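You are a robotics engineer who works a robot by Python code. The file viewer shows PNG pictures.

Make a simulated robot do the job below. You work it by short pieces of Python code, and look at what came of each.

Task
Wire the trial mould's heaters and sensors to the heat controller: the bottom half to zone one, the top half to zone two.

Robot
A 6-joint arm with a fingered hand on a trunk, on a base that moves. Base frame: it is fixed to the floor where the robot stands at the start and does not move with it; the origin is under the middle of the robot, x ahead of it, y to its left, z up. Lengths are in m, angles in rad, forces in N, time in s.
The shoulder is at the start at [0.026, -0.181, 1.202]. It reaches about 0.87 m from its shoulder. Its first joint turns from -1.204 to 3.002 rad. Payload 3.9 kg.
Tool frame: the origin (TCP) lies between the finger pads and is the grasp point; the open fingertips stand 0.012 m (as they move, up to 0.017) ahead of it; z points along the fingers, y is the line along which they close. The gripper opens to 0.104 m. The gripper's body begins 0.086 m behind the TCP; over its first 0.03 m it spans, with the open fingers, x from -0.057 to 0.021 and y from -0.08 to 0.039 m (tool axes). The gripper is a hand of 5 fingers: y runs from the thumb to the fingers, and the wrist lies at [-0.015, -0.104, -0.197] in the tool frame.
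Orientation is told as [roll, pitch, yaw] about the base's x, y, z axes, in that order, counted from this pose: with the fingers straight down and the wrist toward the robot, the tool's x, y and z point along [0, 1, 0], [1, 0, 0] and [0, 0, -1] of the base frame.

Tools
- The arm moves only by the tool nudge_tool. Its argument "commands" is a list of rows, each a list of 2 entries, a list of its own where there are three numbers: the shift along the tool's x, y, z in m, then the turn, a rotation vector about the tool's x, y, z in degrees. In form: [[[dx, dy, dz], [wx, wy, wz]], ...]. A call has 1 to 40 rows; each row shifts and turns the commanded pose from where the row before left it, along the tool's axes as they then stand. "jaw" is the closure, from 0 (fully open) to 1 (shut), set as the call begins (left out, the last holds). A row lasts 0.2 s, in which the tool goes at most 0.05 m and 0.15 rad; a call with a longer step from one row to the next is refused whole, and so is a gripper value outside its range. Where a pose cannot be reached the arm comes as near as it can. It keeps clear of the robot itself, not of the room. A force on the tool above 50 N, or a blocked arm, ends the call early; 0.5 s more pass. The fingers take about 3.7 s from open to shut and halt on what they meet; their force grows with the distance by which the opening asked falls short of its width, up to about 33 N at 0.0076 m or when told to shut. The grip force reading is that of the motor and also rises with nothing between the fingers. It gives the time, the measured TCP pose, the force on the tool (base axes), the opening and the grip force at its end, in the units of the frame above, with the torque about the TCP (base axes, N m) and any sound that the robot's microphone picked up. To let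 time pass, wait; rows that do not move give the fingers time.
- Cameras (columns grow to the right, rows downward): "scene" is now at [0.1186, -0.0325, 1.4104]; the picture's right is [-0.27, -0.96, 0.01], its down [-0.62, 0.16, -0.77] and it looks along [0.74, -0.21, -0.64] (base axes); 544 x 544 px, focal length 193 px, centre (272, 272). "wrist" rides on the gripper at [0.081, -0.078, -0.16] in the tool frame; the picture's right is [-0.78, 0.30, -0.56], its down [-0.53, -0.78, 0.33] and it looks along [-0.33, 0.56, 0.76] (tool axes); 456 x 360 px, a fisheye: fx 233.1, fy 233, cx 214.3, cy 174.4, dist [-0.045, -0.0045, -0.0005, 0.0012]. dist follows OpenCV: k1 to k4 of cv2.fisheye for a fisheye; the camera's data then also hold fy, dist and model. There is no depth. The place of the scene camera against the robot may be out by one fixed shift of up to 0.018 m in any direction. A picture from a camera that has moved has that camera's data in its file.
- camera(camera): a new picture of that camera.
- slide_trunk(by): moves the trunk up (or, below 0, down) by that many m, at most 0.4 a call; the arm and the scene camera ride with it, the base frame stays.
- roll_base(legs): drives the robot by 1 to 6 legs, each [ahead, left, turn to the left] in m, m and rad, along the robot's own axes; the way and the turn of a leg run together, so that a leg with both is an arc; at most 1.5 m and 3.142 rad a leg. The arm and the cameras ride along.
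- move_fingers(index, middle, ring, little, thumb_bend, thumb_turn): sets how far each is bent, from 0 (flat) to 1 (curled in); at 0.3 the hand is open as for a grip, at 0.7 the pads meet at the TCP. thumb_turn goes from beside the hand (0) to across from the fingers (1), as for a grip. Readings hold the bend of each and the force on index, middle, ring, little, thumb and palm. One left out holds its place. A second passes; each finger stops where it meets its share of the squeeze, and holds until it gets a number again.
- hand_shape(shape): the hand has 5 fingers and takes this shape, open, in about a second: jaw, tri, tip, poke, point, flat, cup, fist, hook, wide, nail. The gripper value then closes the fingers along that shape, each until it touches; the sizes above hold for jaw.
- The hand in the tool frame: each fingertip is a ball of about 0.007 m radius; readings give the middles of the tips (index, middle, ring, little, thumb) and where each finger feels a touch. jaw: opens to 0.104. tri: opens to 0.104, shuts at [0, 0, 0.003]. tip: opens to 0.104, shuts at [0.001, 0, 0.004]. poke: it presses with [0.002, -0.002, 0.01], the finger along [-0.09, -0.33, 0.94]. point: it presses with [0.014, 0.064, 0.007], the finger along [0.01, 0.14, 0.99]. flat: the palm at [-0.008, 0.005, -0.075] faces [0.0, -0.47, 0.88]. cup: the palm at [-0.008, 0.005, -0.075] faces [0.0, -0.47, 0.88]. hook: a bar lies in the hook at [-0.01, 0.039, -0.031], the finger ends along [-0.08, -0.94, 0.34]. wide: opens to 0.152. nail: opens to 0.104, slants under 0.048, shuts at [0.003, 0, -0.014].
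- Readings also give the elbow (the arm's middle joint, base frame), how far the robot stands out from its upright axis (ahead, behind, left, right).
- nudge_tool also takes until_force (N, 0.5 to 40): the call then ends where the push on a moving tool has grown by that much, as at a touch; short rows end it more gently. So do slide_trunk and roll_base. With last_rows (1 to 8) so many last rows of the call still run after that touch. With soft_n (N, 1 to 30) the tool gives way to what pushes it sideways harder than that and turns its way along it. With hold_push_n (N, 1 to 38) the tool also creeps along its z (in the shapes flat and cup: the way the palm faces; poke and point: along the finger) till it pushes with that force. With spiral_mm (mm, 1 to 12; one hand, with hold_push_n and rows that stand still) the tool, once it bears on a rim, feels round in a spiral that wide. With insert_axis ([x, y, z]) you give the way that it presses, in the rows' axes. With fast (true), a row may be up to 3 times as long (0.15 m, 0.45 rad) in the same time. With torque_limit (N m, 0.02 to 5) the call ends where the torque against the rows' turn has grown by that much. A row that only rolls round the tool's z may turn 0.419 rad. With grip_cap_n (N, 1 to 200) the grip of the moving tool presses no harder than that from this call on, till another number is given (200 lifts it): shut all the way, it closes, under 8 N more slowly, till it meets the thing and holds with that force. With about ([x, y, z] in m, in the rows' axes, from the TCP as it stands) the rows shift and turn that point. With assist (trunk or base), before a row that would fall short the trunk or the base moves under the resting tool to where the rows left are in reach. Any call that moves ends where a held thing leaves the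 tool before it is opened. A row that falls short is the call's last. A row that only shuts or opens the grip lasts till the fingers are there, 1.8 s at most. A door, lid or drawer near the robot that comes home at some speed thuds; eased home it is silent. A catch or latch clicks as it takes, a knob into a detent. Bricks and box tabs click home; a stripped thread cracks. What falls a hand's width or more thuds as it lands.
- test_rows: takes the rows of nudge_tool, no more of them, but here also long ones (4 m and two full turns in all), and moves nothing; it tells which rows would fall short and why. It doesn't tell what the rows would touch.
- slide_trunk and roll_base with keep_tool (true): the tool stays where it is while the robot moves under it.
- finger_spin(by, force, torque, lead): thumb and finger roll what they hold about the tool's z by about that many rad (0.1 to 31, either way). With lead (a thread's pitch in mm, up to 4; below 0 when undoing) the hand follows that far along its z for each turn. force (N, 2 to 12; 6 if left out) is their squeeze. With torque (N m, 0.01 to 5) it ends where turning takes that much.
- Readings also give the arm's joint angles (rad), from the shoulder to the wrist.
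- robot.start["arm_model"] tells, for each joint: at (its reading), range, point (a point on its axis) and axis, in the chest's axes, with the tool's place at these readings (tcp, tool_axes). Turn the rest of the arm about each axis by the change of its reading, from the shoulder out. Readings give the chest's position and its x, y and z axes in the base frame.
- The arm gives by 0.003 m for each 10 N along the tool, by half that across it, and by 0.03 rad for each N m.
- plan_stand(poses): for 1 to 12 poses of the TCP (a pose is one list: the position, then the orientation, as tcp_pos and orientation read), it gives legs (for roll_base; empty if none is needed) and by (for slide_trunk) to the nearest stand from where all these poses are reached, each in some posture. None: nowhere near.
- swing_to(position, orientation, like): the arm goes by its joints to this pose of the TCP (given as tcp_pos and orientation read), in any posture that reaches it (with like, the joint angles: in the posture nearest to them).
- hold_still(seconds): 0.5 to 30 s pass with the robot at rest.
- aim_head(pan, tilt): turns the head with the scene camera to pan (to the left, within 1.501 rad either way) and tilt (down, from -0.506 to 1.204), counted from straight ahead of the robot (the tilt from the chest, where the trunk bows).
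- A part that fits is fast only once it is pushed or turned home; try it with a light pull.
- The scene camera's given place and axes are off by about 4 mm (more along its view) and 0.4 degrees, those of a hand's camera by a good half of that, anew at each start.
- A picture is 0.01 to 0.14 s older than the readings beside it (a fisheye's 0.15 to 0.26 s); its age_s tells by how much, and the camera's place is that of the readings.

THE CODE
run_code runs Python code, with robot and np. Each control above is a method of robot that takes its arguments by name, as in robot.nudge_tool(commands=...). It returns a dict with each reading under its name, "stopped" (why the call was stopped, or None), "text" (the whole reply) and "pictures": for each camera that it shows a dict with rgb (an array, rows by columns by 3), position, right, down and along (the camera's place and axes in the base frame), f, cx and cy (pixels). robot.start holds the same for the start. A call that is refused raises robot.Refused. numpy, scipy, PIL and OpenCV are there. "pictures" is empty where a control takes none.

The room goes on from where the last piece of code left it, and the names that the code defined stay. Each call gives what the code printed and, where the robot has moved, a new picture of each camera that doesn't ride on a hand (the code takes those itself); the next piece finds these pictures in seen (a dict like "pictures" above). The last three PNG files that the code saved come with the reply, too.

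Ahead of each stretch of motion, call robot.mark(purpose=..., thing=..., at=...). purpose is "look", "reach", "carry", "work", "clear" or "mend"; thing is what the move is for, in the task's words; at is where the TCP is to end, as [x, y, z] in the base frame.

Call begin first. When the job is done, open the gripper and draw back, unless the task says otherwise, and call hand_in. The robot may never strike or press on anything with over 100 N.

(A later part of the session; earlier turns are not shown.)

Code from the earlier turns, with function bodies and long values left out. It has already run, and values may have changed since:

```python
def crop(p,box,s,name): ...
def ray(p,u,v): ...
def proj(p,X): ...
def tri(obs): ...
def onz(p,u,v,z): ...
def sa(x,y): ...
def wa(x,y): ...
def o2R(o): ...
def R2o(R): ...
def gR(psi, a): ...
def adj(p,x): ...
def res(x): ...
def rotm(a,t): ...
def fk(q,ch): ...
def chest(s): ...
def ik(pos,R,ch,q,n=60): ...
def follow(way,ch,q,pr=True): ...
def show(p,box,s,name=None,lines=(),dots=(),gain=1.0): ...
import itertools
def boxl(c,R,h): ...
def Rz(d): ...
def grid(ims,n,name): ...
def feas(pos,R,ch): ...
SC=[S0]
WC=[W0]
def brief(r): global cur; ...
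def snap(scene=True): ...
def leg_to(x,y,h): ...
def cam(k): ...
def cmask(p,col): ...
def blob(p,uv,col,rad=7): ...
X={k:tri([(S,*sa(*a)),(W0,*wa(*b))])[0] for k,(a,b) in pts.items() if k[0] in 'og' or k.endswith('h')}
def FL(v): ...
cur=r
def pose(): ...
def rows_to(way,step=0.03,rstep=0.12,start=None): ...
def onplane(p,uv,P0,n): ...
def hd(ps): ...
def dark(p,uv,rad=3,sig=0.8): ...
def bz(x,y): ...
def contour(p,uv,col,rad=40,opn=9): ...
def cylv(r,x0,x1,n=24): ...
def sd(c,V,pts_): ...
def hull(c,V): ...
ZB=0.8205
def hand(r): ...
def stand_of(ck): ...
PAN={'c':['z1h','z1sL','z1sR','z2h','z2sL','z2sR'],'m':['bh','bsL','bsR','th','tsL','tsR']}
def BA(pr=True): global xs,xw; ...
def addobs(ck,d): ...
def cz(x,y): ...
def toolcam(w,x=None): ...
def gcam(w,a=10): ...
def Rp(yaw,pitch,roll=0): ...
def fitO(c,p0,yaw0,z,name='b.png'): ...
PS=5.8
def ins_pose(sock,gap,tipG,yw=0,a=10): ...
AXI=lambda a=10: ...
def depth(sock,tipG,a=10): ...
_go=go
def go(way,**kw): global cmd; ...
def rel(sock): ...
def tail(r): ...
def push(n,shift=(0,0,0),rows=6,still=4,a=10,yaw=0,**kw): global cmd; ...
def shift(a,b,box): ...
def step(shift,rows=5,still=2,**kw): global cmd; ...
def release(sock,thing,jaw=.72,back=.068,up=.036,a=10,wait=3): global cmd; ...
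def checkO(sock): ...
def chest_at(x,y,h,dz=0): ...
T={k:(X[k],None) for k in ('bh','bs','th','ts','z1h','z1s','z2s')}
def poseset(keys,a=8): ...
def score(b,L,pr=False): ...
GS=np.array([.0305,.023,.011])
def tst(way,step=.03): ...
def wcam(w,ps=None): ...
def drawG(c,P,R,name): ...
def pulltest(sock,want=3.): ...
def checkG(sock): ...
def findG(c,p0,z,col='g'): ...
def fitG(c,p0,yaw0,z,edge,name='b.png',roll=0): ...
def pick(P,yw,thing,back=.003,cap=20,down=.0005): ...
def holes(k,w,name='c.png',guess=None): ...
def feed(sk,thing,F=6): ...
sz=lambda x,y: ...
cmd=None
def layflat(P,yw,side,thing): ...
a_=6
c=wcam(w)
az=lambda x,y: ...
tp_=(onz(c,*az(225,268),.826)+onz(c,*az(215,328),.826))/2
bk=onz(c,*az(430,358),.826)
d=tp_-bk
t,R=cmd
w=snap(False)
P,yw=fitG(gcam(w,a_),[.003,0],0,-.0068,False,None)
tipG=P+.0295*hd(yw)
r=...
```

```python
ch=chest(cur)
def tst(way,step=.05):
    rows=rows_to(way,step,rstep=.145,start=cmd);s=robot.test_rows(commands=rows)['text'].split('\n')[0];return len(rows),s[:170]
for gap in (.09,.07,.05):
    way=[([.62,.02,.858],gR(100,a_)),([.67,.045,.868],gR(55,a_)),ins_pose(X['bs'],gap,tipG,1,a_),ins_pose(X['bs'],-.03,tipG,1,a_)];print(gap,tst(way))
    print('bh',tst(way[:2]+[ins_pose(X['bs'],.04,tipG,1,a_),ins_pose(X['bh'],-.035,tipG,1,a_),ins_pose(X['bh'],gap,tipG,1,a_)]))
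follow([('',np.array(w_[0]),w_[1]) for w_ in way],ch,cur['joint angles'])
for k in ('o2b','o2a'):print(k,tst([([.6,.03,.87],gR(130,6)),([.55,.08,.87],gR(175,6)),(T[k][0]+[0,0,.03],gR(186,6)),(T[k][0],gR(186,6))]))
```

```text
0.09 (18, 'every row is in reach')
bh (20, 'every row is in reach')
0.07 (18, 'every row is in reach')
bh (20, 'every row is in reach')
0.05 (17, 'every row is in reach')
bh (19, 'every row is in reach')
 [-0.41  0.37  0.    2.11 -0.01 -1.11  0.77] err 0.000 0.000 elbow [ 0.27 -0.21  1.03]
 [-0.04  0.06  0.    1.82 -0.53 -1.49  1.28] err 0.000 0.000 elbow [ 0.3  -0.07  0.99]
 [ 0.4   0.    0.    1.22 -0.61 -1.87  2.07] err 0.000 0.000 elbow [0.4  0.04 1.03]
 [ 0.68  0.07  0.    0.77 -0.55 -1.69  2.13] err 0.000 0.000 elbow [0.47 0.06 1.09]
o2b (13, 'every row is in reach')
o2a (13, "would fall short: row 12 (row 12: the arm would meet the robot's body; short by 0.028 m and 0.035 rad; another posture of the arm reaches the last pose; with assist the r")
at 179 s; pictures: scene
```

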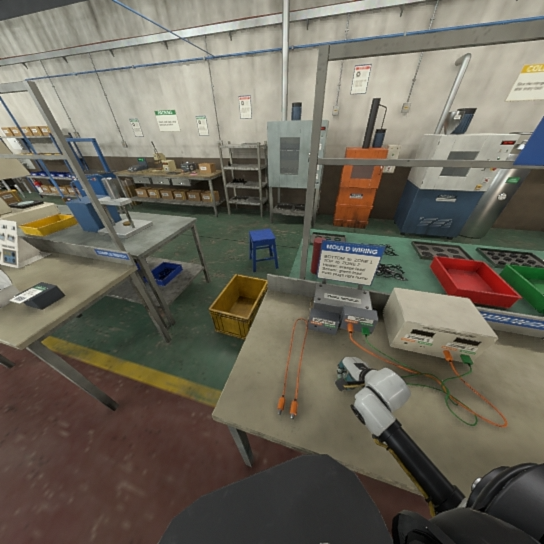

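```python
r=go([([.618,.02,.858],gR(100,a_),.008),([.668,.047,.866],gR(55,a_)),ins_pose(X['bs'],.085,tipG,1,a_)],test=True,until_force=5);hand(r)
w=snap();c=cam(('W',len(WC)-1));show(c,(20,60,300,290),4,'a.png',dots=[X[k] for k in PAN['m']]);P,yw=fitG(gcam(w,a_),P,yw,-.0068,False);show(SC[-1],(290,295,520,450),5,'c.png')
```

```text
stop: None | t 184.8 pos [0.6781, 0.0758, 0.8595] ori [0.099, 0.001, -1.483] F [-0.3, -0.9, -0.4] w 0.0178 gf 20.2
ff [9.7, 9.1, 0.0, 0.0, 18.3, 0.0] tips [[0.008, 0.0155, 0.0038], [-0.0099, 0.0166, 0.0036], [-0.0007, -0.0178, 0.003]] touch [[0.0078, 0.0115, 0.0042], [-0.0091, 0.0125, 0.0043], None, None, [-0.0006, -0.0133, 0.0027]] T [-0.01, -0.03, 0.01] None
W 46 S 22
plug [ 0.0012  0.0015 -0.0068] 1.9 res 0.56
at 185 s; pictures: scene, a.png, b.png, c.png
```

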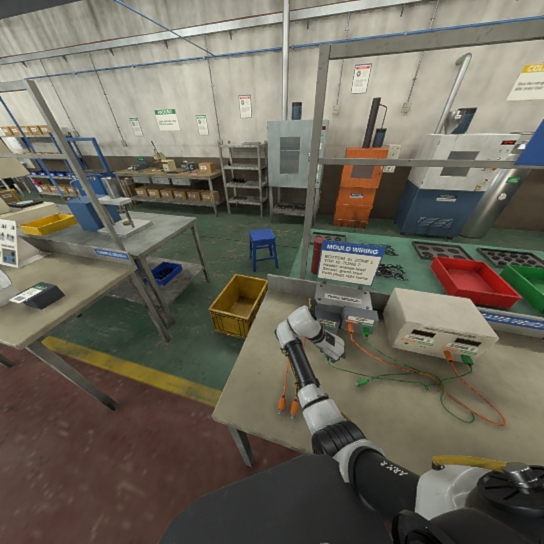

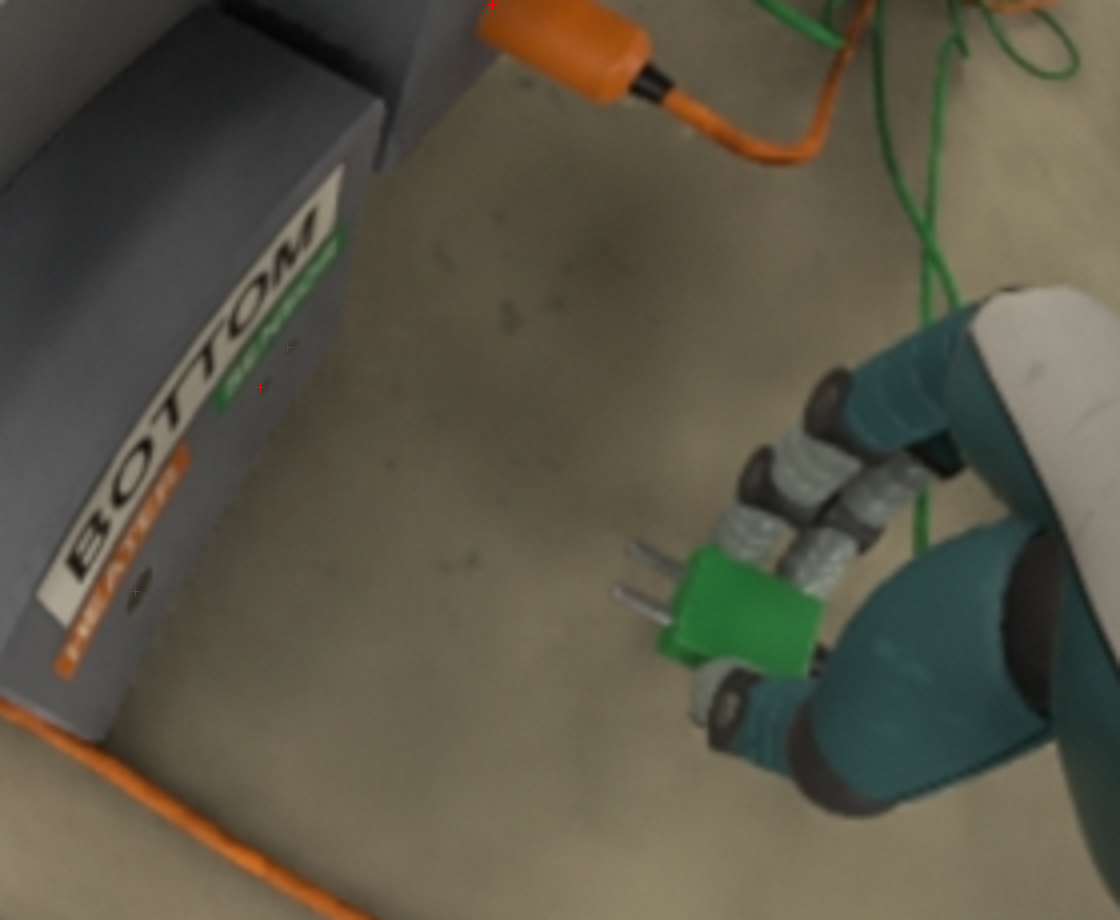

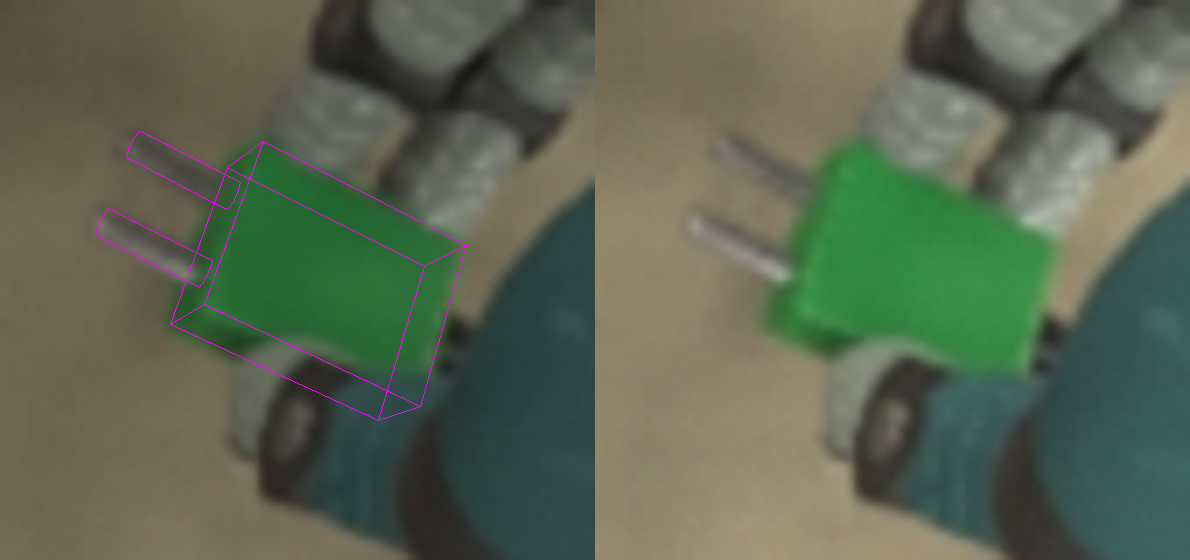

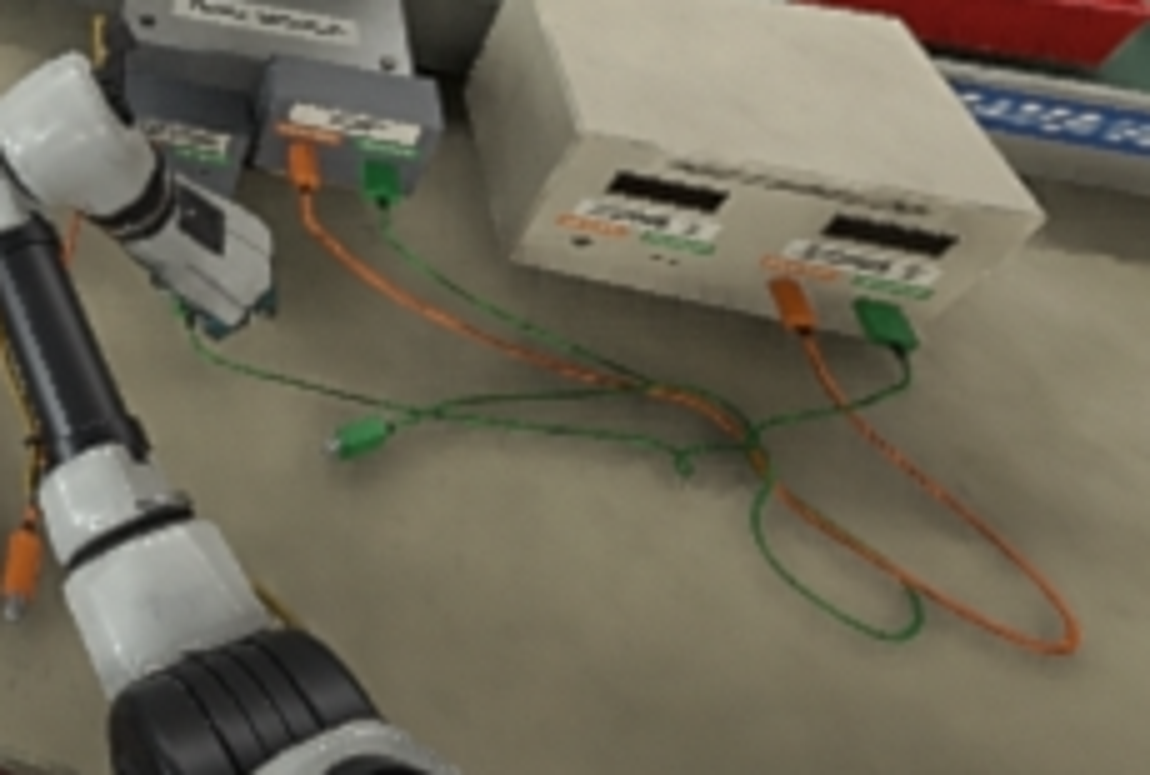

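```python
sk=holes('bs',w,guess=np.array([.7,-.3]));holes('bh',w,'a.png',guess=np.array([.7,-.3]));tipG=P+.0298*hd(yw);yw_=yw;print(tipG)
assert np.linalg.norm(sk-X['bs'])<.0025
d=feed(sk,'sensor lead plug into bottom half')
w=snap(False);show(w,(140,140,270,280),5,'a.png',gain=1.3)
```

```text
offset mm [-0.7 -0.8  0. ]
offset mm [-0.1  0.6  0. ]
offset mm [-0.6 -2.   0. ]
offset mm [ 0.  -0.5  0. ]
[ 0.031   0.0024 -0.0068]
stop: None | t 187.0 pos [0.7568, 0.0842, 0.8581] ori [0.101, 0.003, -1.5] F [0.0, -0.2, -0.7] w 0.0178 gf 19.6
tip rel socket (in,left,up) mm [-6.5  0.9 -1. ] F [-0.  -0.2 -0.7] []
stop: stopped in row 16: the force on the tool changed by as much as was asked; the commanded pose now lies on the row's line, as far along as the tool got | t 190.6 pos [0.7735, 0.0846, 0.8597] ori [0.101, 0.001, -1.501] F [-3.7, -0.5, 1.2] w 0.0176 gf 20.2
tip rel socket (in,left,up) mm [10.1 -0.5  0.6] F [-3.7 -0.1  1.2] []
ff [9.5, 9.8, 0.0, 0.0, 19.1, 0.0] tips [[0.0081, 0.0154, 0.004], [-0.0105, 0.0171, 0.0043], [-0.0018, -0.0175, 0.0033]] touch [[0.0083, 0.0109, 0.0038], [-0.0097, 0.0119, 0.0037], None, None, [-0.0018, -0.0127, 0.003]] T [-0.04, -0.02, 0.01] None
["stopped in row 16: the force on the tool changed by as much as was asked; the commanded pose now lies on the row's line, as far along as the tool got"]
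W 47 S 22
at 191 s; pictures: scene, c.png, a.png
```

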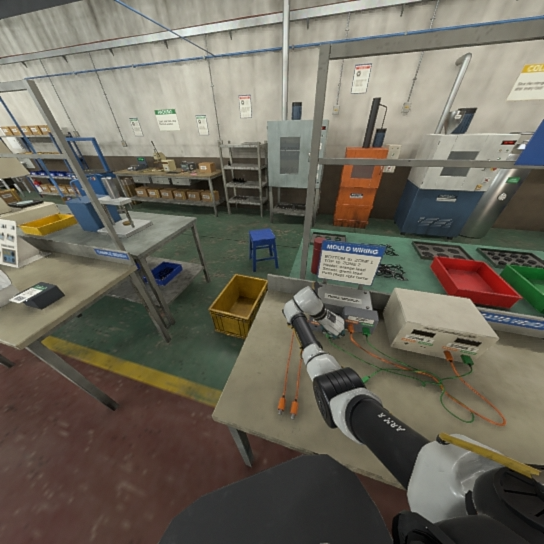

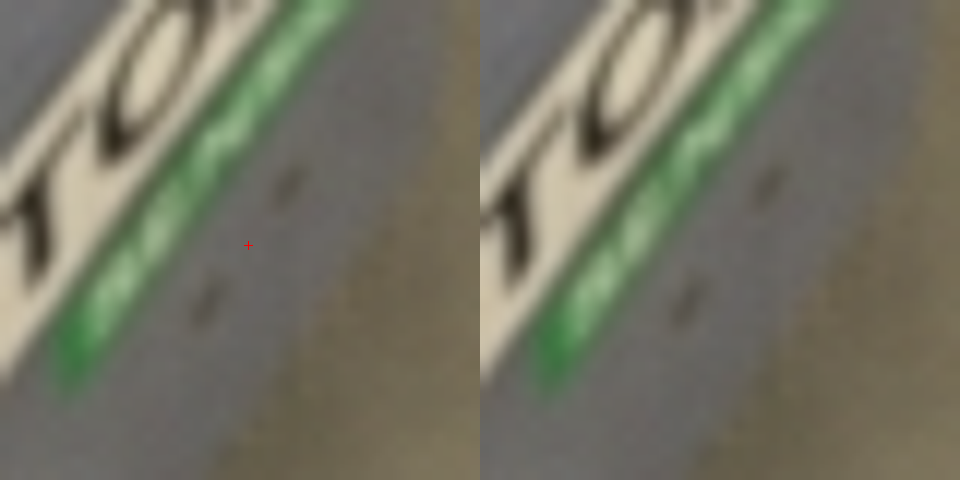

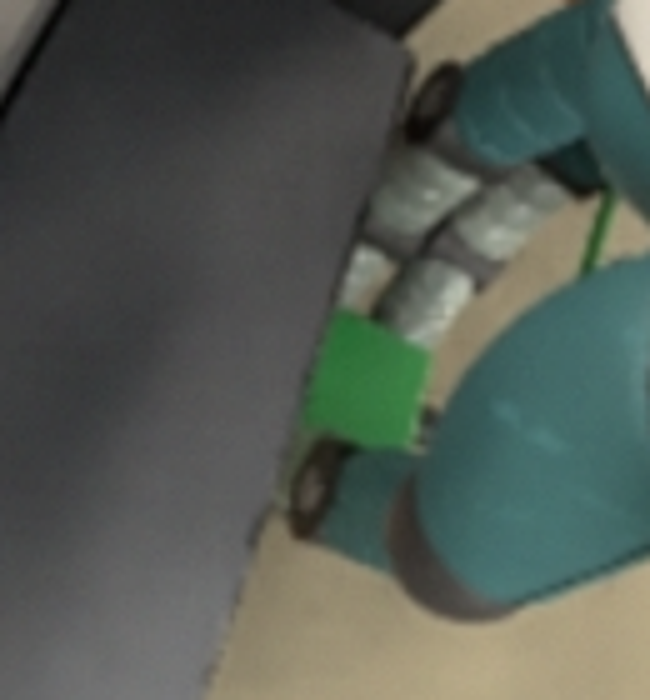

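```python
t,R=pose()
r=go([(t+Rz(PS)@[.018,.0015,0],R,.0015)],until_force=15,jaw=1.0,grip_cap_n=23);depth(sk,tipG,a_);hand(r);tail(r)
if 'snap' in r['text']:
    d=pulltest(sk,4)
    if d<.0035:
        release(sk,'sensor lead plug in bottom half',jaw=.655,back=.09,up=.04,a=8,wait=2);c=checkG(sk);show(SC[-1],(290,295,520,450),5,'c.png')
```

```text
stop: stopped in row 10: the force on the tool changed by as much as was asked; the commanded pose now lies on the row's line, as far along as the tool got | t 193.2 pos [0.7768, 0.0844, 0.8594] ori [0.089, -0.002, -1.506] F [-6.0, -0.8, 1.6] w 0.0173 gf 23.1
tip rel socket (in,left,up) mm [13.3 -1.2 -0.1] F [-6.1 -0.2  1.6] []
ff [12.2, 10.9, 0.0, 0.1, 22.9, 0.0] tips [[0.0083, 0.0153, 0.004], [-0.0092, 0.0168, 0.0036], [-0.0023, -0.0182, 0.0017]] touch [[0.0083, 0.0111, 0.0044], [-0.0104, 0.0124, 0.0044], None, None, [-0.0022, -0.0132, 0.0031]] T [-0.07, 0.0, -0.05] None
["stopped in row 10: the force on the tool changed by as much as was asked; the commanded pose now lies on the row's line, as far along as the tool got"]
at 193 s; pictures: scene
```

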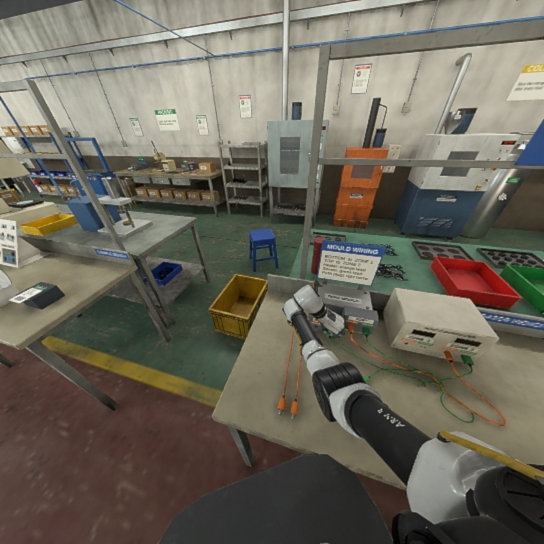

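```python
w=snap(False);ims=[]
for w_ in WC[-2:]:
    c=wcam(w_);ims.append(show(c,(170,150,260,260),6,lines=boxl(sk-.01525*hd(PS),Rz(PS),GS/2),gain=1.3))
grid(ims,2,'a.png')
```

```text
W 48 S 22
at 193 s; pictures: a.png
```

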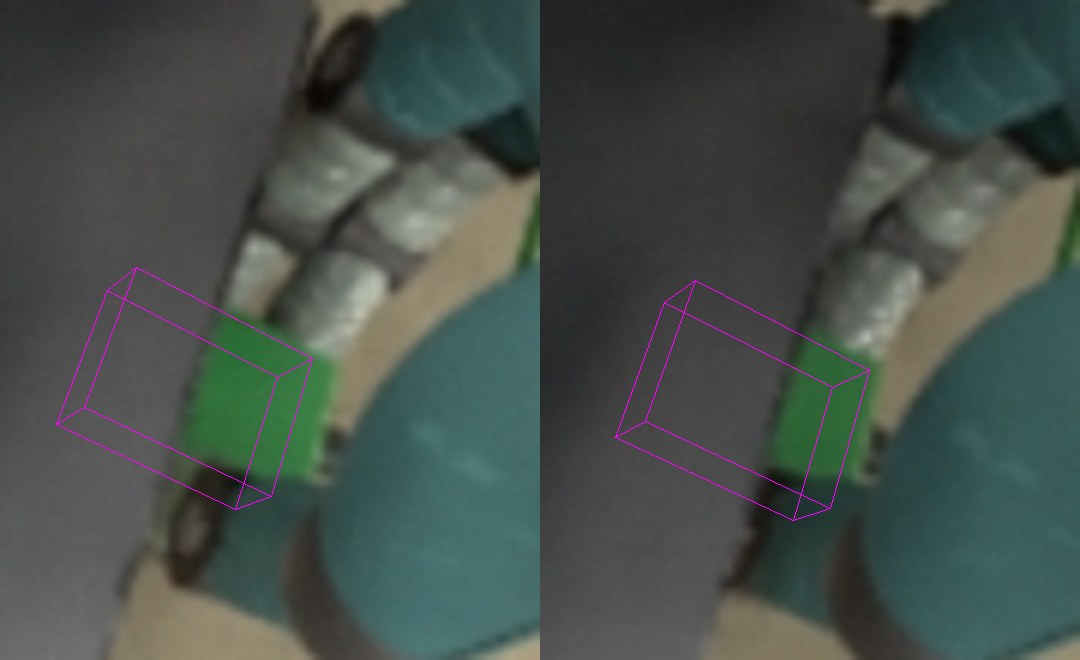

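```python
r=step((.0115,.0015,0),rows=6,jaw=1.0,grip_cap_n=25);depth(sk,tipG,a_)
```

```text
stop: None | t 194.8 pos [0.7788, 0.0854, 0.8594] ori [0.09, -0.006, -1.514] F [-22.0, -3.0, 2.1] w 0.0173 gf 24.7
ff [17.3, 11.7, 0.0, 0.0, 25.2, 0.0] tips [[0.0083, 0.0153, 0.004], [-0.0092, 0.0168, 0.0036], [-0.0051, -0.0178, 0.0016]] touch [[0.0091, 0.0109, 0.0041], [-0.0082, 0.011, 0.0043], None, None, [-0.0039, -0.0128, 0.0018]] T [0.02, -0.02, -0.29] None
['mean force: [-21.99, -3.69, 3.74]']
tip rel socket (in,left,up) mm [15.4 -0.7 -0.1] F [-22.2  -0.8   2.1] []
at 195 s; pictures: scene
```

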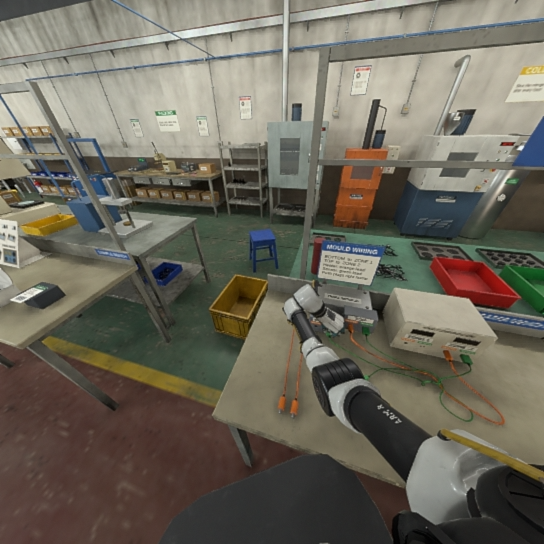

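```python
r=step((-.0115,-.0015,0),rows=4,still=0)
r=_go([],extra=2,jaw=.68);rel(sk)
g=sk-.0225*hd(PS)+[0,0,.0042]+Rz(PS)@[0,-.0015,0]
r=go([(g,gR(PS-1.5,9),.003)]);rel(sk)
w=snap();c=wcam(w);grid([show(c,(160,150,260,260),6,lines=boxl(sk-.01525*hd(PS),Rz(PS),GS/2),gain=1.3),show(c,(160,150,260,260),6,gain=1.3)],2,'a.png')
```

```text
stop: None | t 195.9 pos [0.7771, 0.0845, 0.8594] ori [0.098, 0.0, -1.508] F [-5.5, -0.4, 0.3] w 0.0169 gf 25.4
ff [13.2, 11.2, 0.0, 0.0, 24.4, 0.1] tips [[0.0104, 0.0158, 0.0041], [-0.0076, 0.0157, 0.0037], [-0.0027, -0.0177, 0.0029]] touch [[0.0088, 0.0108, 0.0044], [-0.0085, 0.012, 0.0037], None, None, [-0.0028, -0.0127, 0.0036]] T [0.07, -0.01, -0.08] None
[]
stop: None | t 198.2 pos [0.7767, 0.0842, 0.8587] ori [0.097, 0.0, -1.508] F [0.5, 0.2, 0.1] w 0.0349 gf 0.0
TCP rel socket mm [-17.8  -2.7   6.5] F [0.5 0.1 0.1]
stop: None | t 199.2 pos [0.7734, 0.0859, 0.8561] ori [0.157, 0.003, -1.49] F [0.0, 0.3, 0.8] w 0.0349 gf 0.0
TCP rel socket mm [-20.9  -0.6   3.9] F [0.  0.3 0.8]
W 49 S 23
at 199 s; pictures: scene, a.png
```

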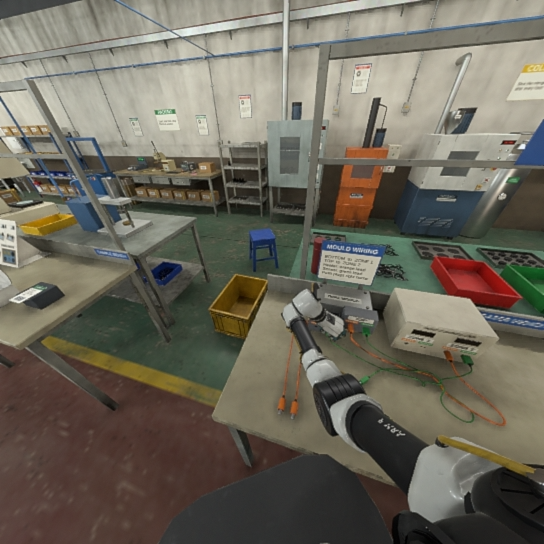

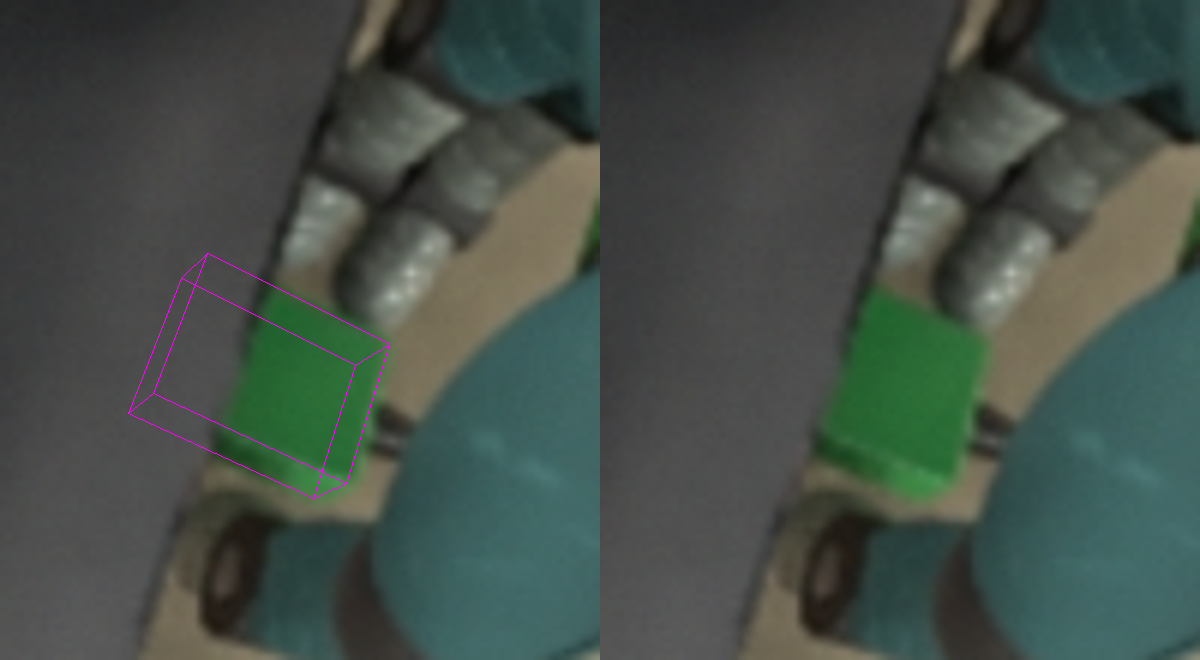

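```python
t,R=cmd
r=_go([(t+Rz(PS)@[.0008,-.001,0],R)],extra=5,jaw=1.0,grip_cap_n=25);hand(r);rel(sk)
assert r['gripper_width']>.016
r=step((.012,.002,0),rows=6);rel(sk)
```

```text
stop: None | t 200.9 pos [0.7749, 0.0852, 0.8573] ori [0.158, 0.002, -1.489] F [1.8, -0.2, 0.8] w 0.0187 gf 24.9
ff [12.3, 11.4, 0.0, 0.0, 23.2, 0.0] tips [[0.008, 0.015, 0.0041], [-0.0105, 0.0172, 0.0039], [0.0003, -0.018, 0.0022]] touch [[0.0078, 0.0102, 0.0047], [-0.0096, 0.0122, 0.004], None, None, [0.0, -0.013, 0.0025]] T [0.0, 0.01, 0.02] None
TCP rel socket mm [-19.5  -1.5   5.1] F [ 1.8 -0.4  0.8]
stop: None | t 202.7 pos [0.778, 0.0859, 0.8564] ori [0.149, -0.001, -1.497] F [-14.6, -4.5, 2.7] w 0.0188 gf 25.1
ff [13.4, 13.1, 0.0, 0.0, 24.1, 0.0] tips [[0.007, 0.016, 0.0042], [-0.0105, 0.0172, 0.0039], [-0.0034, -0.0167, 0.0027]] touch [[0.0067, 0.0123, 0.0043], [-0.0104, 0.013, 0.004], None, None, [-0.0017, -0.0132, 0.0015]] T [-0.05, 0.05, -0.07] None
['mean force: [-14.56, -4.95, 2.8]', 'heard: snap']
TCP rel socket mm [-16.3  -1.1   4.2] F [-15.   -3.    2.7]
at 203 s; pictures: scene
```

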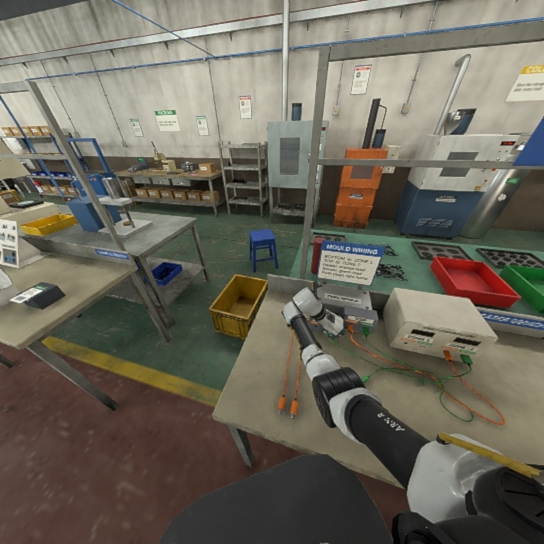

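```python
d=pulltest(sk,5)
if d<.004:
    release(sk,'sensor lead plug in bottom half',jaw=.655,back=.09,up=.04,a=8,wait=2);c=checkG(sk);show(SC[-1],(290,295,520,450),5,'c.png')
```

```text
TCP rel socket mm [-16.3  -1.1   4.2] F [-15.   -3.    2.7]
stop: None | t 204.1 pos [0.7773, 0.0846, 0.8576] ori [0.159, 0.002, -1.49] F [1.6, 0.1, 1.8] w 0.0189 gf 25.1
ff [12.8, 11.3, 0.1, 0.1, 23.8, 0.0] tips [[0.0081, 0.0151, 0.0038], [-0.0105, 0.0172, 0.0039], [-0.0008, -0.019, 0.0019]] touch [[0.0076, 0.0111, 0.0037], [-0.0098, 0.0119, 0.0043], None, None, [0.0003, -0.0124, 0.0021]] T [-0.03, -0.03, 0.04] None
['mean force: [0.43, -0.94, 1.86]']
TCP rel socket mm [-17.1  -2.3   5.4] F [ 1.6 -0.1  1.8]
stop: None | t 207.4 pos [0.7036, 0.0806, 0.8931] ori [0.144, -0.001, -1.474] F [0.8, -0.4, 0.4] w 0.0371 gf 0.1
[]
W 50 S 24
at 207 s; pictures: scene, a.png, b.png, c.png
```

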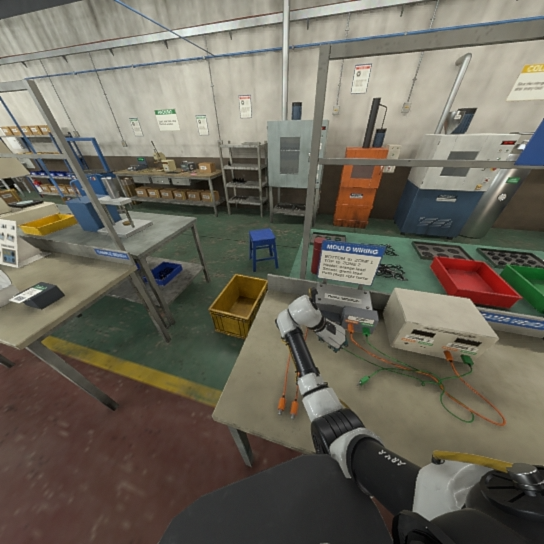

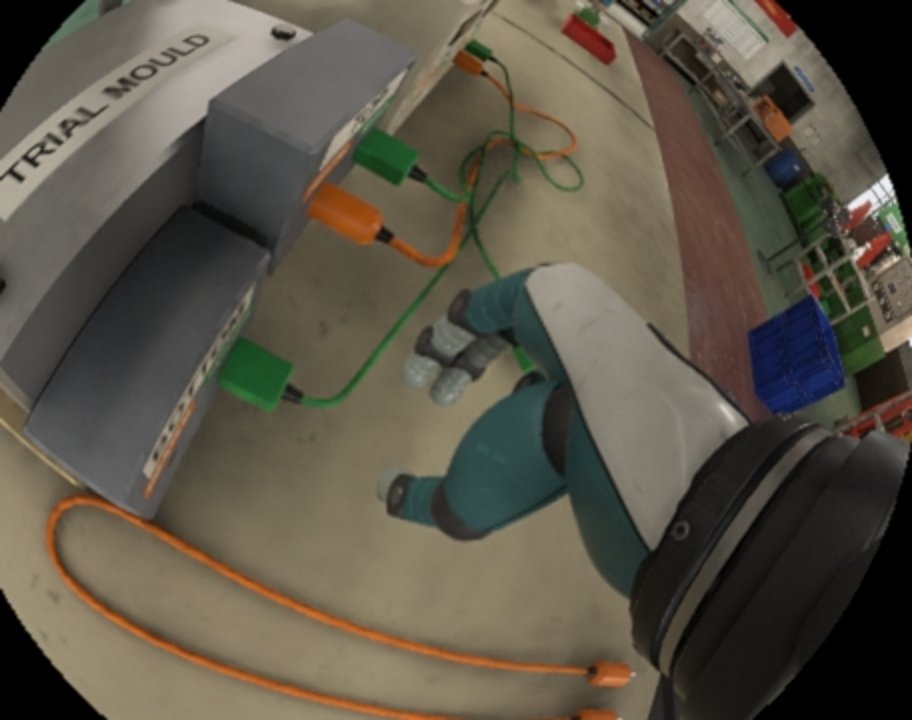

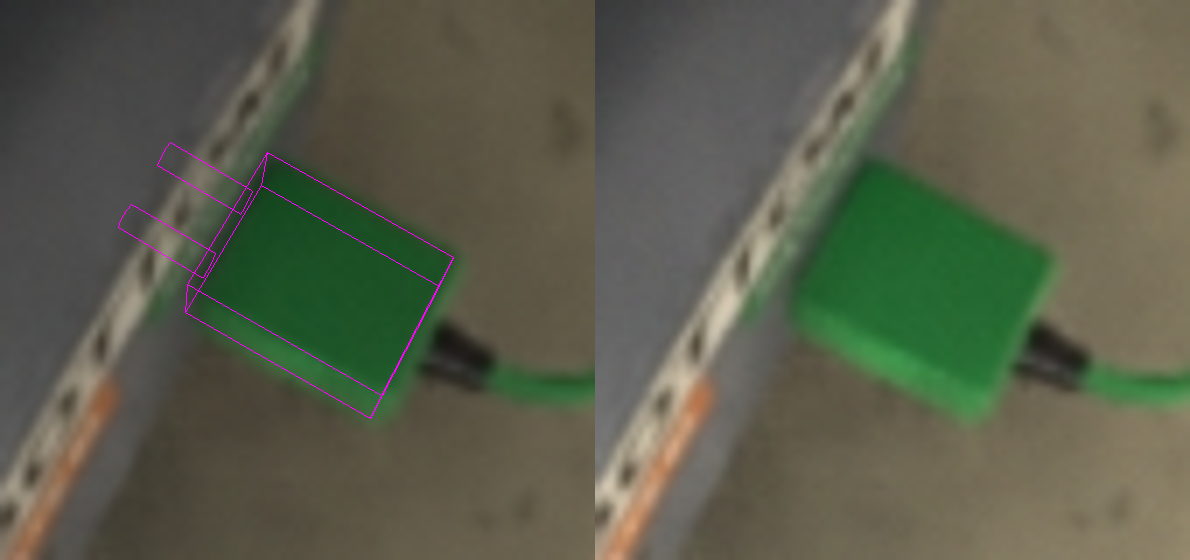

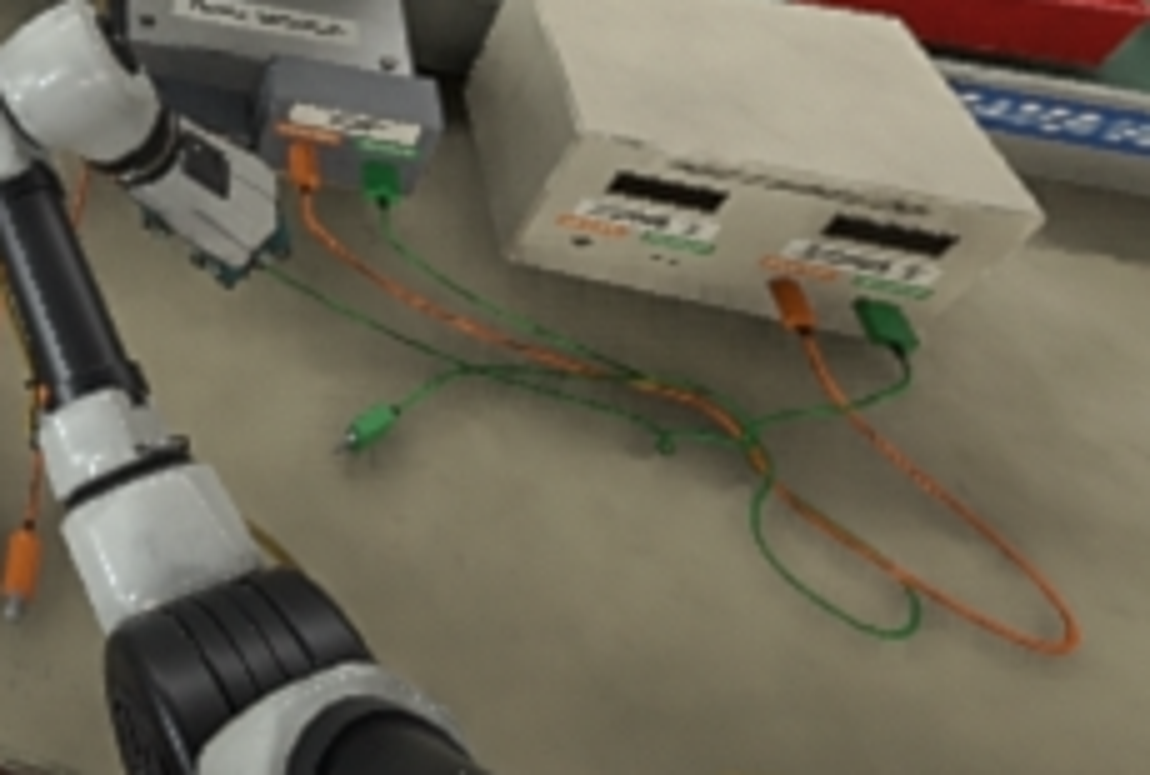

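```python
s=cam(('S',len(SC)-1));sz=lambda x,y:(290+x/5-.5,295+y/5-.5)
p1,p2=onz(s,*sz(340,447),.832),onz(s,*sz(398,410),.832);d=p1-p2;P=p2+.019*d/np.linalg.norm(d)+[.002,.004,0];yw=np.degrees(np.arctan2(d[1],d[0]));print(P,yw)
robot.mark(purpose='reach',thing='other plug of the bottom sensor lead',at=FL(P))
way=[([.675,.03,.905],gR(55,7)),(np.r_[P[:2],.872],gR(yw,6))];print(tst(way))
r=go(way,test=True)
w=snap();c=wcam(w);show(c,(0,0,456,360),2,'a.png');P,yw=fitG(c,findG(c,P,.832),yw,.832,True)
```

```text
[ 0.6431 -0.0579  0.832 ] 137.7227772336126
(16, "would fall short: row 16 (row 16: the arm can't take that pose from this posture; short by 0.01 m and 0.14 rad; no clear posture reaches the last pose from here; it does ")
TEST: would fall short: row 21 (row 21: the arm can't take that pose from this posture; short by 0.009 m and 0.105 rad; no clear posture reaches the last pose from here; it does with the base -0.071 m ahead and 0.071 to the left; it does with the tool turned by [-0.192, 0.175, 0.035] rad about the base axes; with assist the robot looks for a place from which the rows are in reach)
fingertips at the last pose, as now bent (base frame): [[0.653, -0.033, 0.868], [0.666, -0.045, 0.866], [0.661, -0.084, 0.924], [0.668, -0.093, 0.929], [0.625, -0.078, 0.868]]
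Traceback (most recent call last):
  File "code99", line 6, in <module>
    r=go(way,test=True)
  File "code37", line 6, in go
    r=_go(way,**kw)
  File "code26", line 8, in go
    if not tr.startswith('every row is in reach'): print('TEST:',tr); raise Exception('rows fall short')
                                                                      ^^^^^^^^^^^^^^^^^^^^^^^^^^^^^^^^^^
Exception: rows fall short
at 207 s; pictures: scene
```

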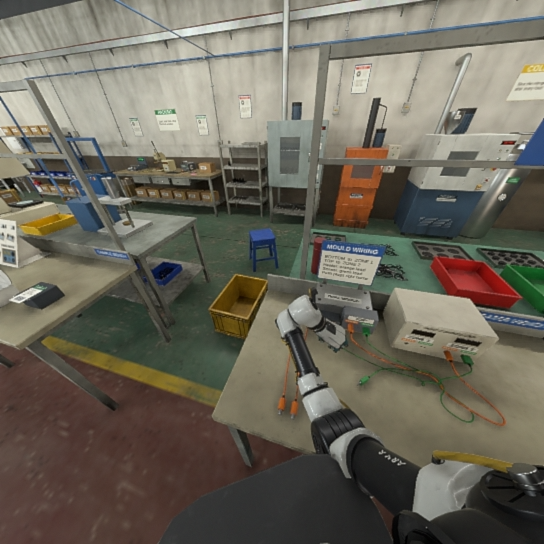

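```python
e=-hd(yw-90);P2=P+.027*e-.004*hd(yw)
LB=[('h',np.r_[(P+.008*e)[:2],.868],gR(yw,6)),('s',np.r_[(P+.008*e)[:2],.845],gR(yw,6)),('e',np.r_[(P+.04*e)[:2],.85],gR(yw+8,6)),('p',np.r_[P2[:2],.832],gR(yw+22,6)),('p^',np.r_[P2[:2],.86],gR(yw+15,6))]
b0=(.158,.0776,.651,0);score(b0,LB,True)
for dz in (-.04,-.08):print(dz);score(b0[:3]+(dz,),LB+poseset(['z1s','o2b','o2a','bh'],6),True)
L=LB+poseset(['z1s','o2b'],6)
rs=[(score(b,L),b) for b in itertools.product((.11,.135,0.158),(.08,.11,.14),(.45,.5,.55,.6,.65),(0,))]
rs.sort(reverse=True);print([(r_,score(r_[1],poseset(['bh'],6)),score(r_[1],poseset(['o2a'],6))) for r_ in rs[:14]])
```

```text
h no
s [-0.79  1.16  0.    1.96  0.68 -0.35  0.45] 0.1 [ 0.4  -0.35  1.21]
e no
p [-0.72  1.29  0.    1.87  1.63 -0.4  -0.63] 0.15 [ 0.44 -0.34  1.24]
p^ no
-0.04
h no
s no
e no
p no
p^ no
z1s [ 0.18  0.8   0.    1.25  0.15 -1.63  1.93] 0.38 [ 0.48 -0.21  1.06]
z1s- no
o2b [-0.22  0.06  0.    2.24  0.65 -1.67 -0.8 ] 0.26 [ 0.25 -0.1   0.96]
o2b^ [-0.18  0.08  0.    2.36  0.68 -1.78 -0.69] 0.16 [ 0.27 -0.1   0.96]
o2a [-0.14 -0.13  0.    2.17  0.48 -1.73 -0.89] 0.07 [ 0.24 -0.04  0.96]
o2a^ [-0.09 -0.15  0.    2.28  0.48 -1.88 -0.82] 0.05 [ 0.24 -0.02  0.96]
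bh [ 0.77 -0.02  0.    0.75 -0.62 -1.77  2.13] 0.18 [0.47 0.1  1.06]
bh- [ 0.48 -0.14  0.    1.28 -0.76 -1.98  2.01] 0.03 [0.39 0.08 1.  ]
-0.08
h no
s no
e no
p no
p^ no
z1s [ 0.14  0.9   0.    1.39  0.26 -1.73  1.97] 0.28 [ 0.48 -0.23  1.04]
z1s- no
o2b [-0.18  0.08  0.    2.36  0.68 -1.77 -0.71] 0.14 [ 0.27 -0.1   0.92]
o2b^ [-0.12  0.11  0.    2.47  0.74 -1.88 -0.58] 0.04 [ 0.29 -0.1   0.91]
o2a [-0.09 -0.15  0.    2.29  0.47 -1.87 -0.83] 0.05 [ 0.24 -0.02  0.92]
o2a^ no
bh [ 0.77 -0.02  0.    0.92 -0.64 -1.89  2.04] 0.12 [0.47 0.1  1.02]
bh- no
[((0.21, (0.158, 0.14, 0.45, 0)), -0.04, 0.05), ((0.18, (0.158, 0.11, 0.5, 0)), -1, -0.01), ((0.18, (0.135, 0.08, 0.55, 0)), -1, 0.02), ((0.16, (0.135, 0.11, 0.5, 0)), -1, 0.06), ((0.12, (0.158, 0.08, 0.55, 0)), -1, -0.05), ((0.12, (0.135, 0.11, 0.55, 0)), -1, 0.13), ((0.11, (0.158, 0.11, 0.45, 0)), -1, -0.07), ((0.11, (0.135, 0.08, 0.5, 0)), -1, -0.04), ((0.09, (0.135, 0.14, 0.5, 0)), -1, 0.19), ((0.08, (0.11, 0.08, 0.6, 0)), -1, 0.16), ((0.07, (0.135, 0.08, 0.6, 0)), -1, 0.09), ((0.05, (0.158, 0.08, 0.5, 0)), -1, -1), ((0.04, (0.135, 0.11, 0.45, 0)), -1, -0.0), ((0.04, (0.135, 0.08, 0.45, 0)), -1, -1)]
at 207 s; pictures: none, as the robot has not moved
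```

```python
r=robot.roll_base(legs=[leg_to(0.135,0.11,0.53)]);brief(r);cmd=None;print(r['robot x, y, heading'])
for way in ([([.675,.0,.90],gR(55,7)),(np.r_[(P+.005*e)[:2],.868],gR(yw,6))],[([.69,-.01,.915],gR(45,7)),(np.r_[(P+.005*e)[:2],.868],gR(yw,6))]):
    s_=tst(way);print(s_)
    if s_[1].startswith('every'):break
r=go(way,test=True)
w=snap();c=wcam(w);show(c,(0,0,456,360),2,'a.png');P,yw=fitG(c,findG(c,P,.832),yw,.832,True)
```

```text
stop: None | t 209.1 pos [0.6752, 0.0471, 0.8924] ori [0.142, -0.002, -1.596] F [1.0, -1.0, -0.6] w 0.0371 gf 0.1
[0.1309, 0.1043, 0.536]
(17, 'every row is in reach')
stop: None | t 214.0 pos [0.6398, -0.0625, 0.8691] ori [0.107, -0.008, 0.832] F [-0.8, -0.5, 0.3] w 0.0371 gf 0.0
W 51 S 25
plug [ 0.6371 -0.0524  0.832 ] 138.8 res 0.22
at 214 s; pictures: scene, a.png, b.png
```

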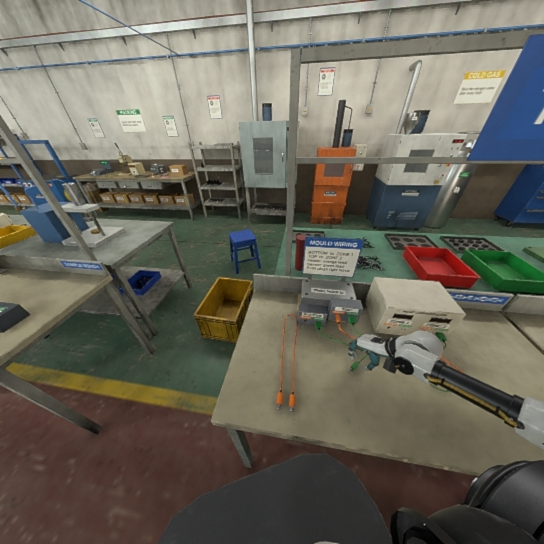

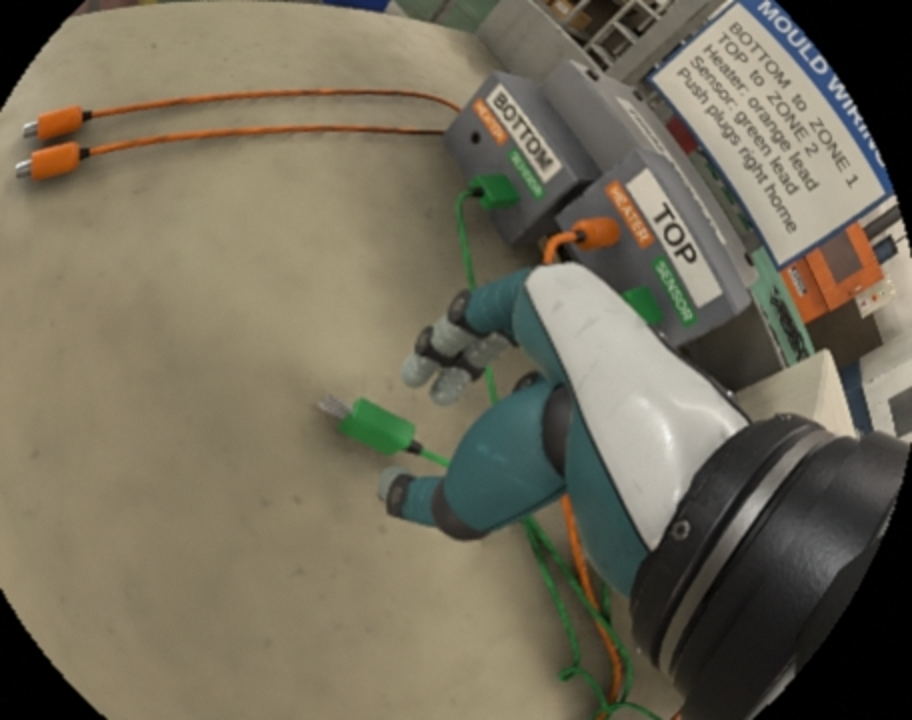

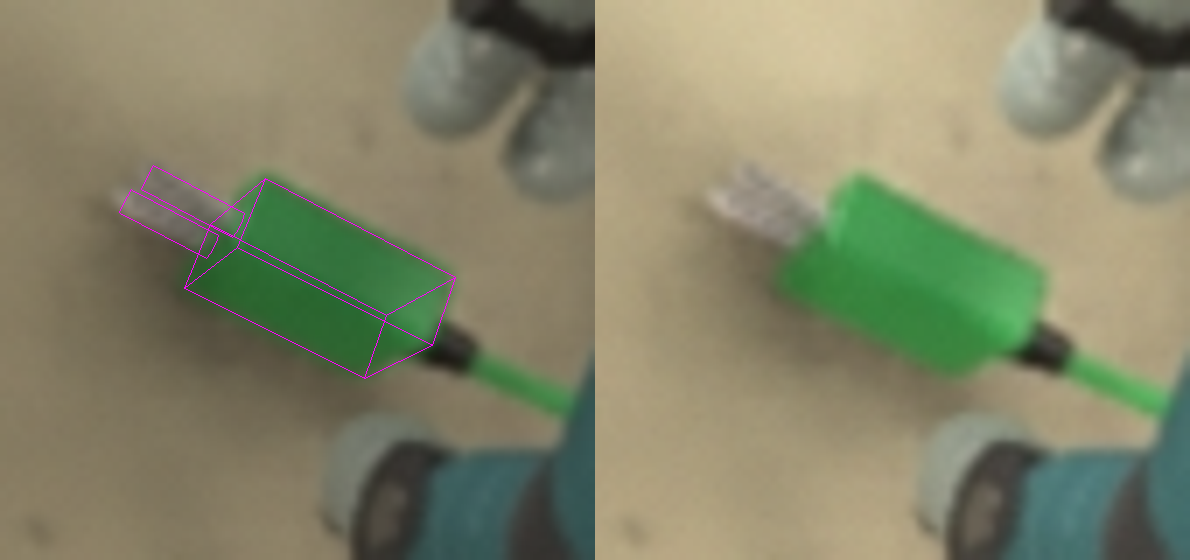

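```python
a_=6;e=-hd(yw-90);R=gR(yw,a_);g=np.r_[(P+.008*e-.0015*hd(yw))[:2],ZB+.025]
robot.mark(purpose='work',thing='other plug of the bottom sensor lead, laid flat',at=FL(g+.035*e))
r=go([(g,R,.007),(g+.004*e,R,.003),(g+.015*e+[0,0,.0065],R,.0025),(g+.028*e+[0,0,.005]-.001*hd(yw),gR(yw+4,a_),.0025),(np.r_[(g+.035*e-.002*hd(yw))[:2],.8465],gR(yw+9,a_),.0025)],test=True,extra=3);tail(r);hand(r)
w=snap(False);show(w,(140,140,270,280),5,'a.png',gain=1.2)
```

```text
stop: None | t 219.1 pos [0.611, -0.0876, 0.8478] ori [0.107, -0.004, 1.008] F [0.6, 0.5, -1.0] w 0.037 gf 0.0
['mean force: [0.09, 0.19, 0.03]']
ff [0.0, 0.0, 0.0, 0.1, 0.0, 0.0] tips [[0.0084, 0.0247, 0.0041], [-0.0095, 0.0253, 0.0039], [0.0004, -0.0274, 0.0034]] touch None T [0.02, -0.02, -0.04] None
W 52 S 25
at 219 s; pictures: scene, a.png
```

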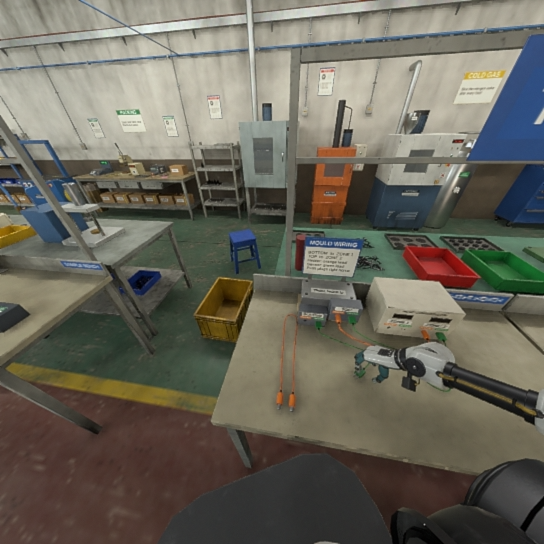

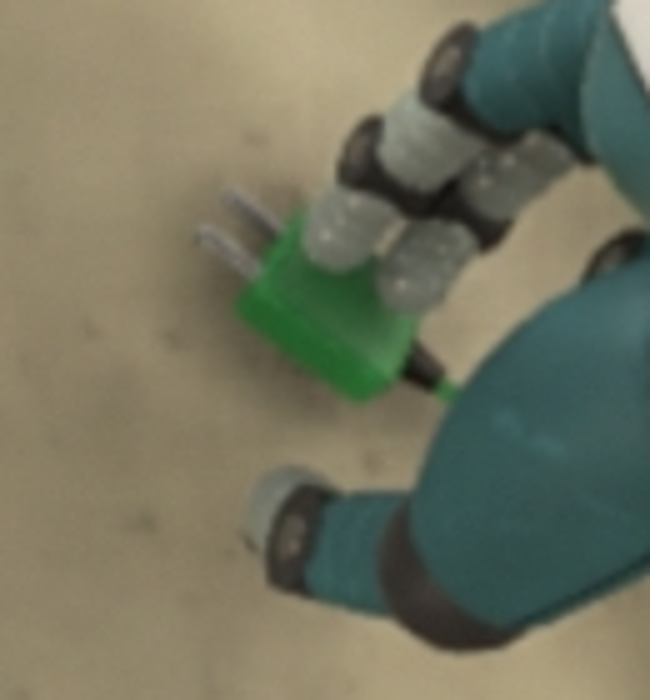

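```python
w=snap(False);show(w,(140,140,270,280),5,'c.png',gain=1.2)
c=wcam(w);az=lambda x,y:(140+x/5-.5,140+y/5-.5)
a1,a2=onz(c,*az(226,188),.826),onz(c,*az(196,231),.826);print('pin spacing',np.linalg.norm(a1-a2))
tp_=(a1+a2)/2;bk=onz(c,*az(420,368),.826);d=tp_-bk;yw=np.degrees(np.arctan2(d[1],d[0]));P=tp_-.0295*hd(yw);print(P,yw)
robot.mark(purpose='reach',thing='other plug of the bottom sensor lead',at=FL(P))
r=go([(np.r_[(P-.004*hd(yw))[:2],.8475],gR(yw,a_),.006)],test=True,extra=1)
w=snap(False);show(w,(140,140,270,280),5,'a.png',gain=1.3);P,yw=fitG(wcam(w),P,yw,.826,False)
```

```text
W 53 S 25
pin spacing 0.011703676558213832
[ 0.6211 -0.0687  0.826 ] 138.726033570076
stop: None | t 220.3 pos [0.6246, -0.0724, 0.8488] ori [0.109, 0.0, 0.847] F [-0.4, 0.4, -0.6] w 0.037 gf 0.1
W 54 S 25
Traceback (most recent call last):
  File "code103", line 8, in <module>
    w=snap(False);show(w,(140,140,270,280),5,'a.png',gain=1.3);P,yw=fitG(wcam(w),P,yw,.826,False)
                                                                    ~~~~^^^^^^^^^^^^^^^^^^^^^^^^^
  File "code77", line 3, in fitG
    q=contour(c,proj(c,np.r_[p0[:2],z]),'g',opn=15);best=None;Rr=Rp(0,0,90 if edge else roll);V=(BV*GS)@Rr.T
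  File "code24", line 12, in contour
    assert L>0
           ^^^
AssertionError
at 220 s; pictures: scene, c.png, a.png
```

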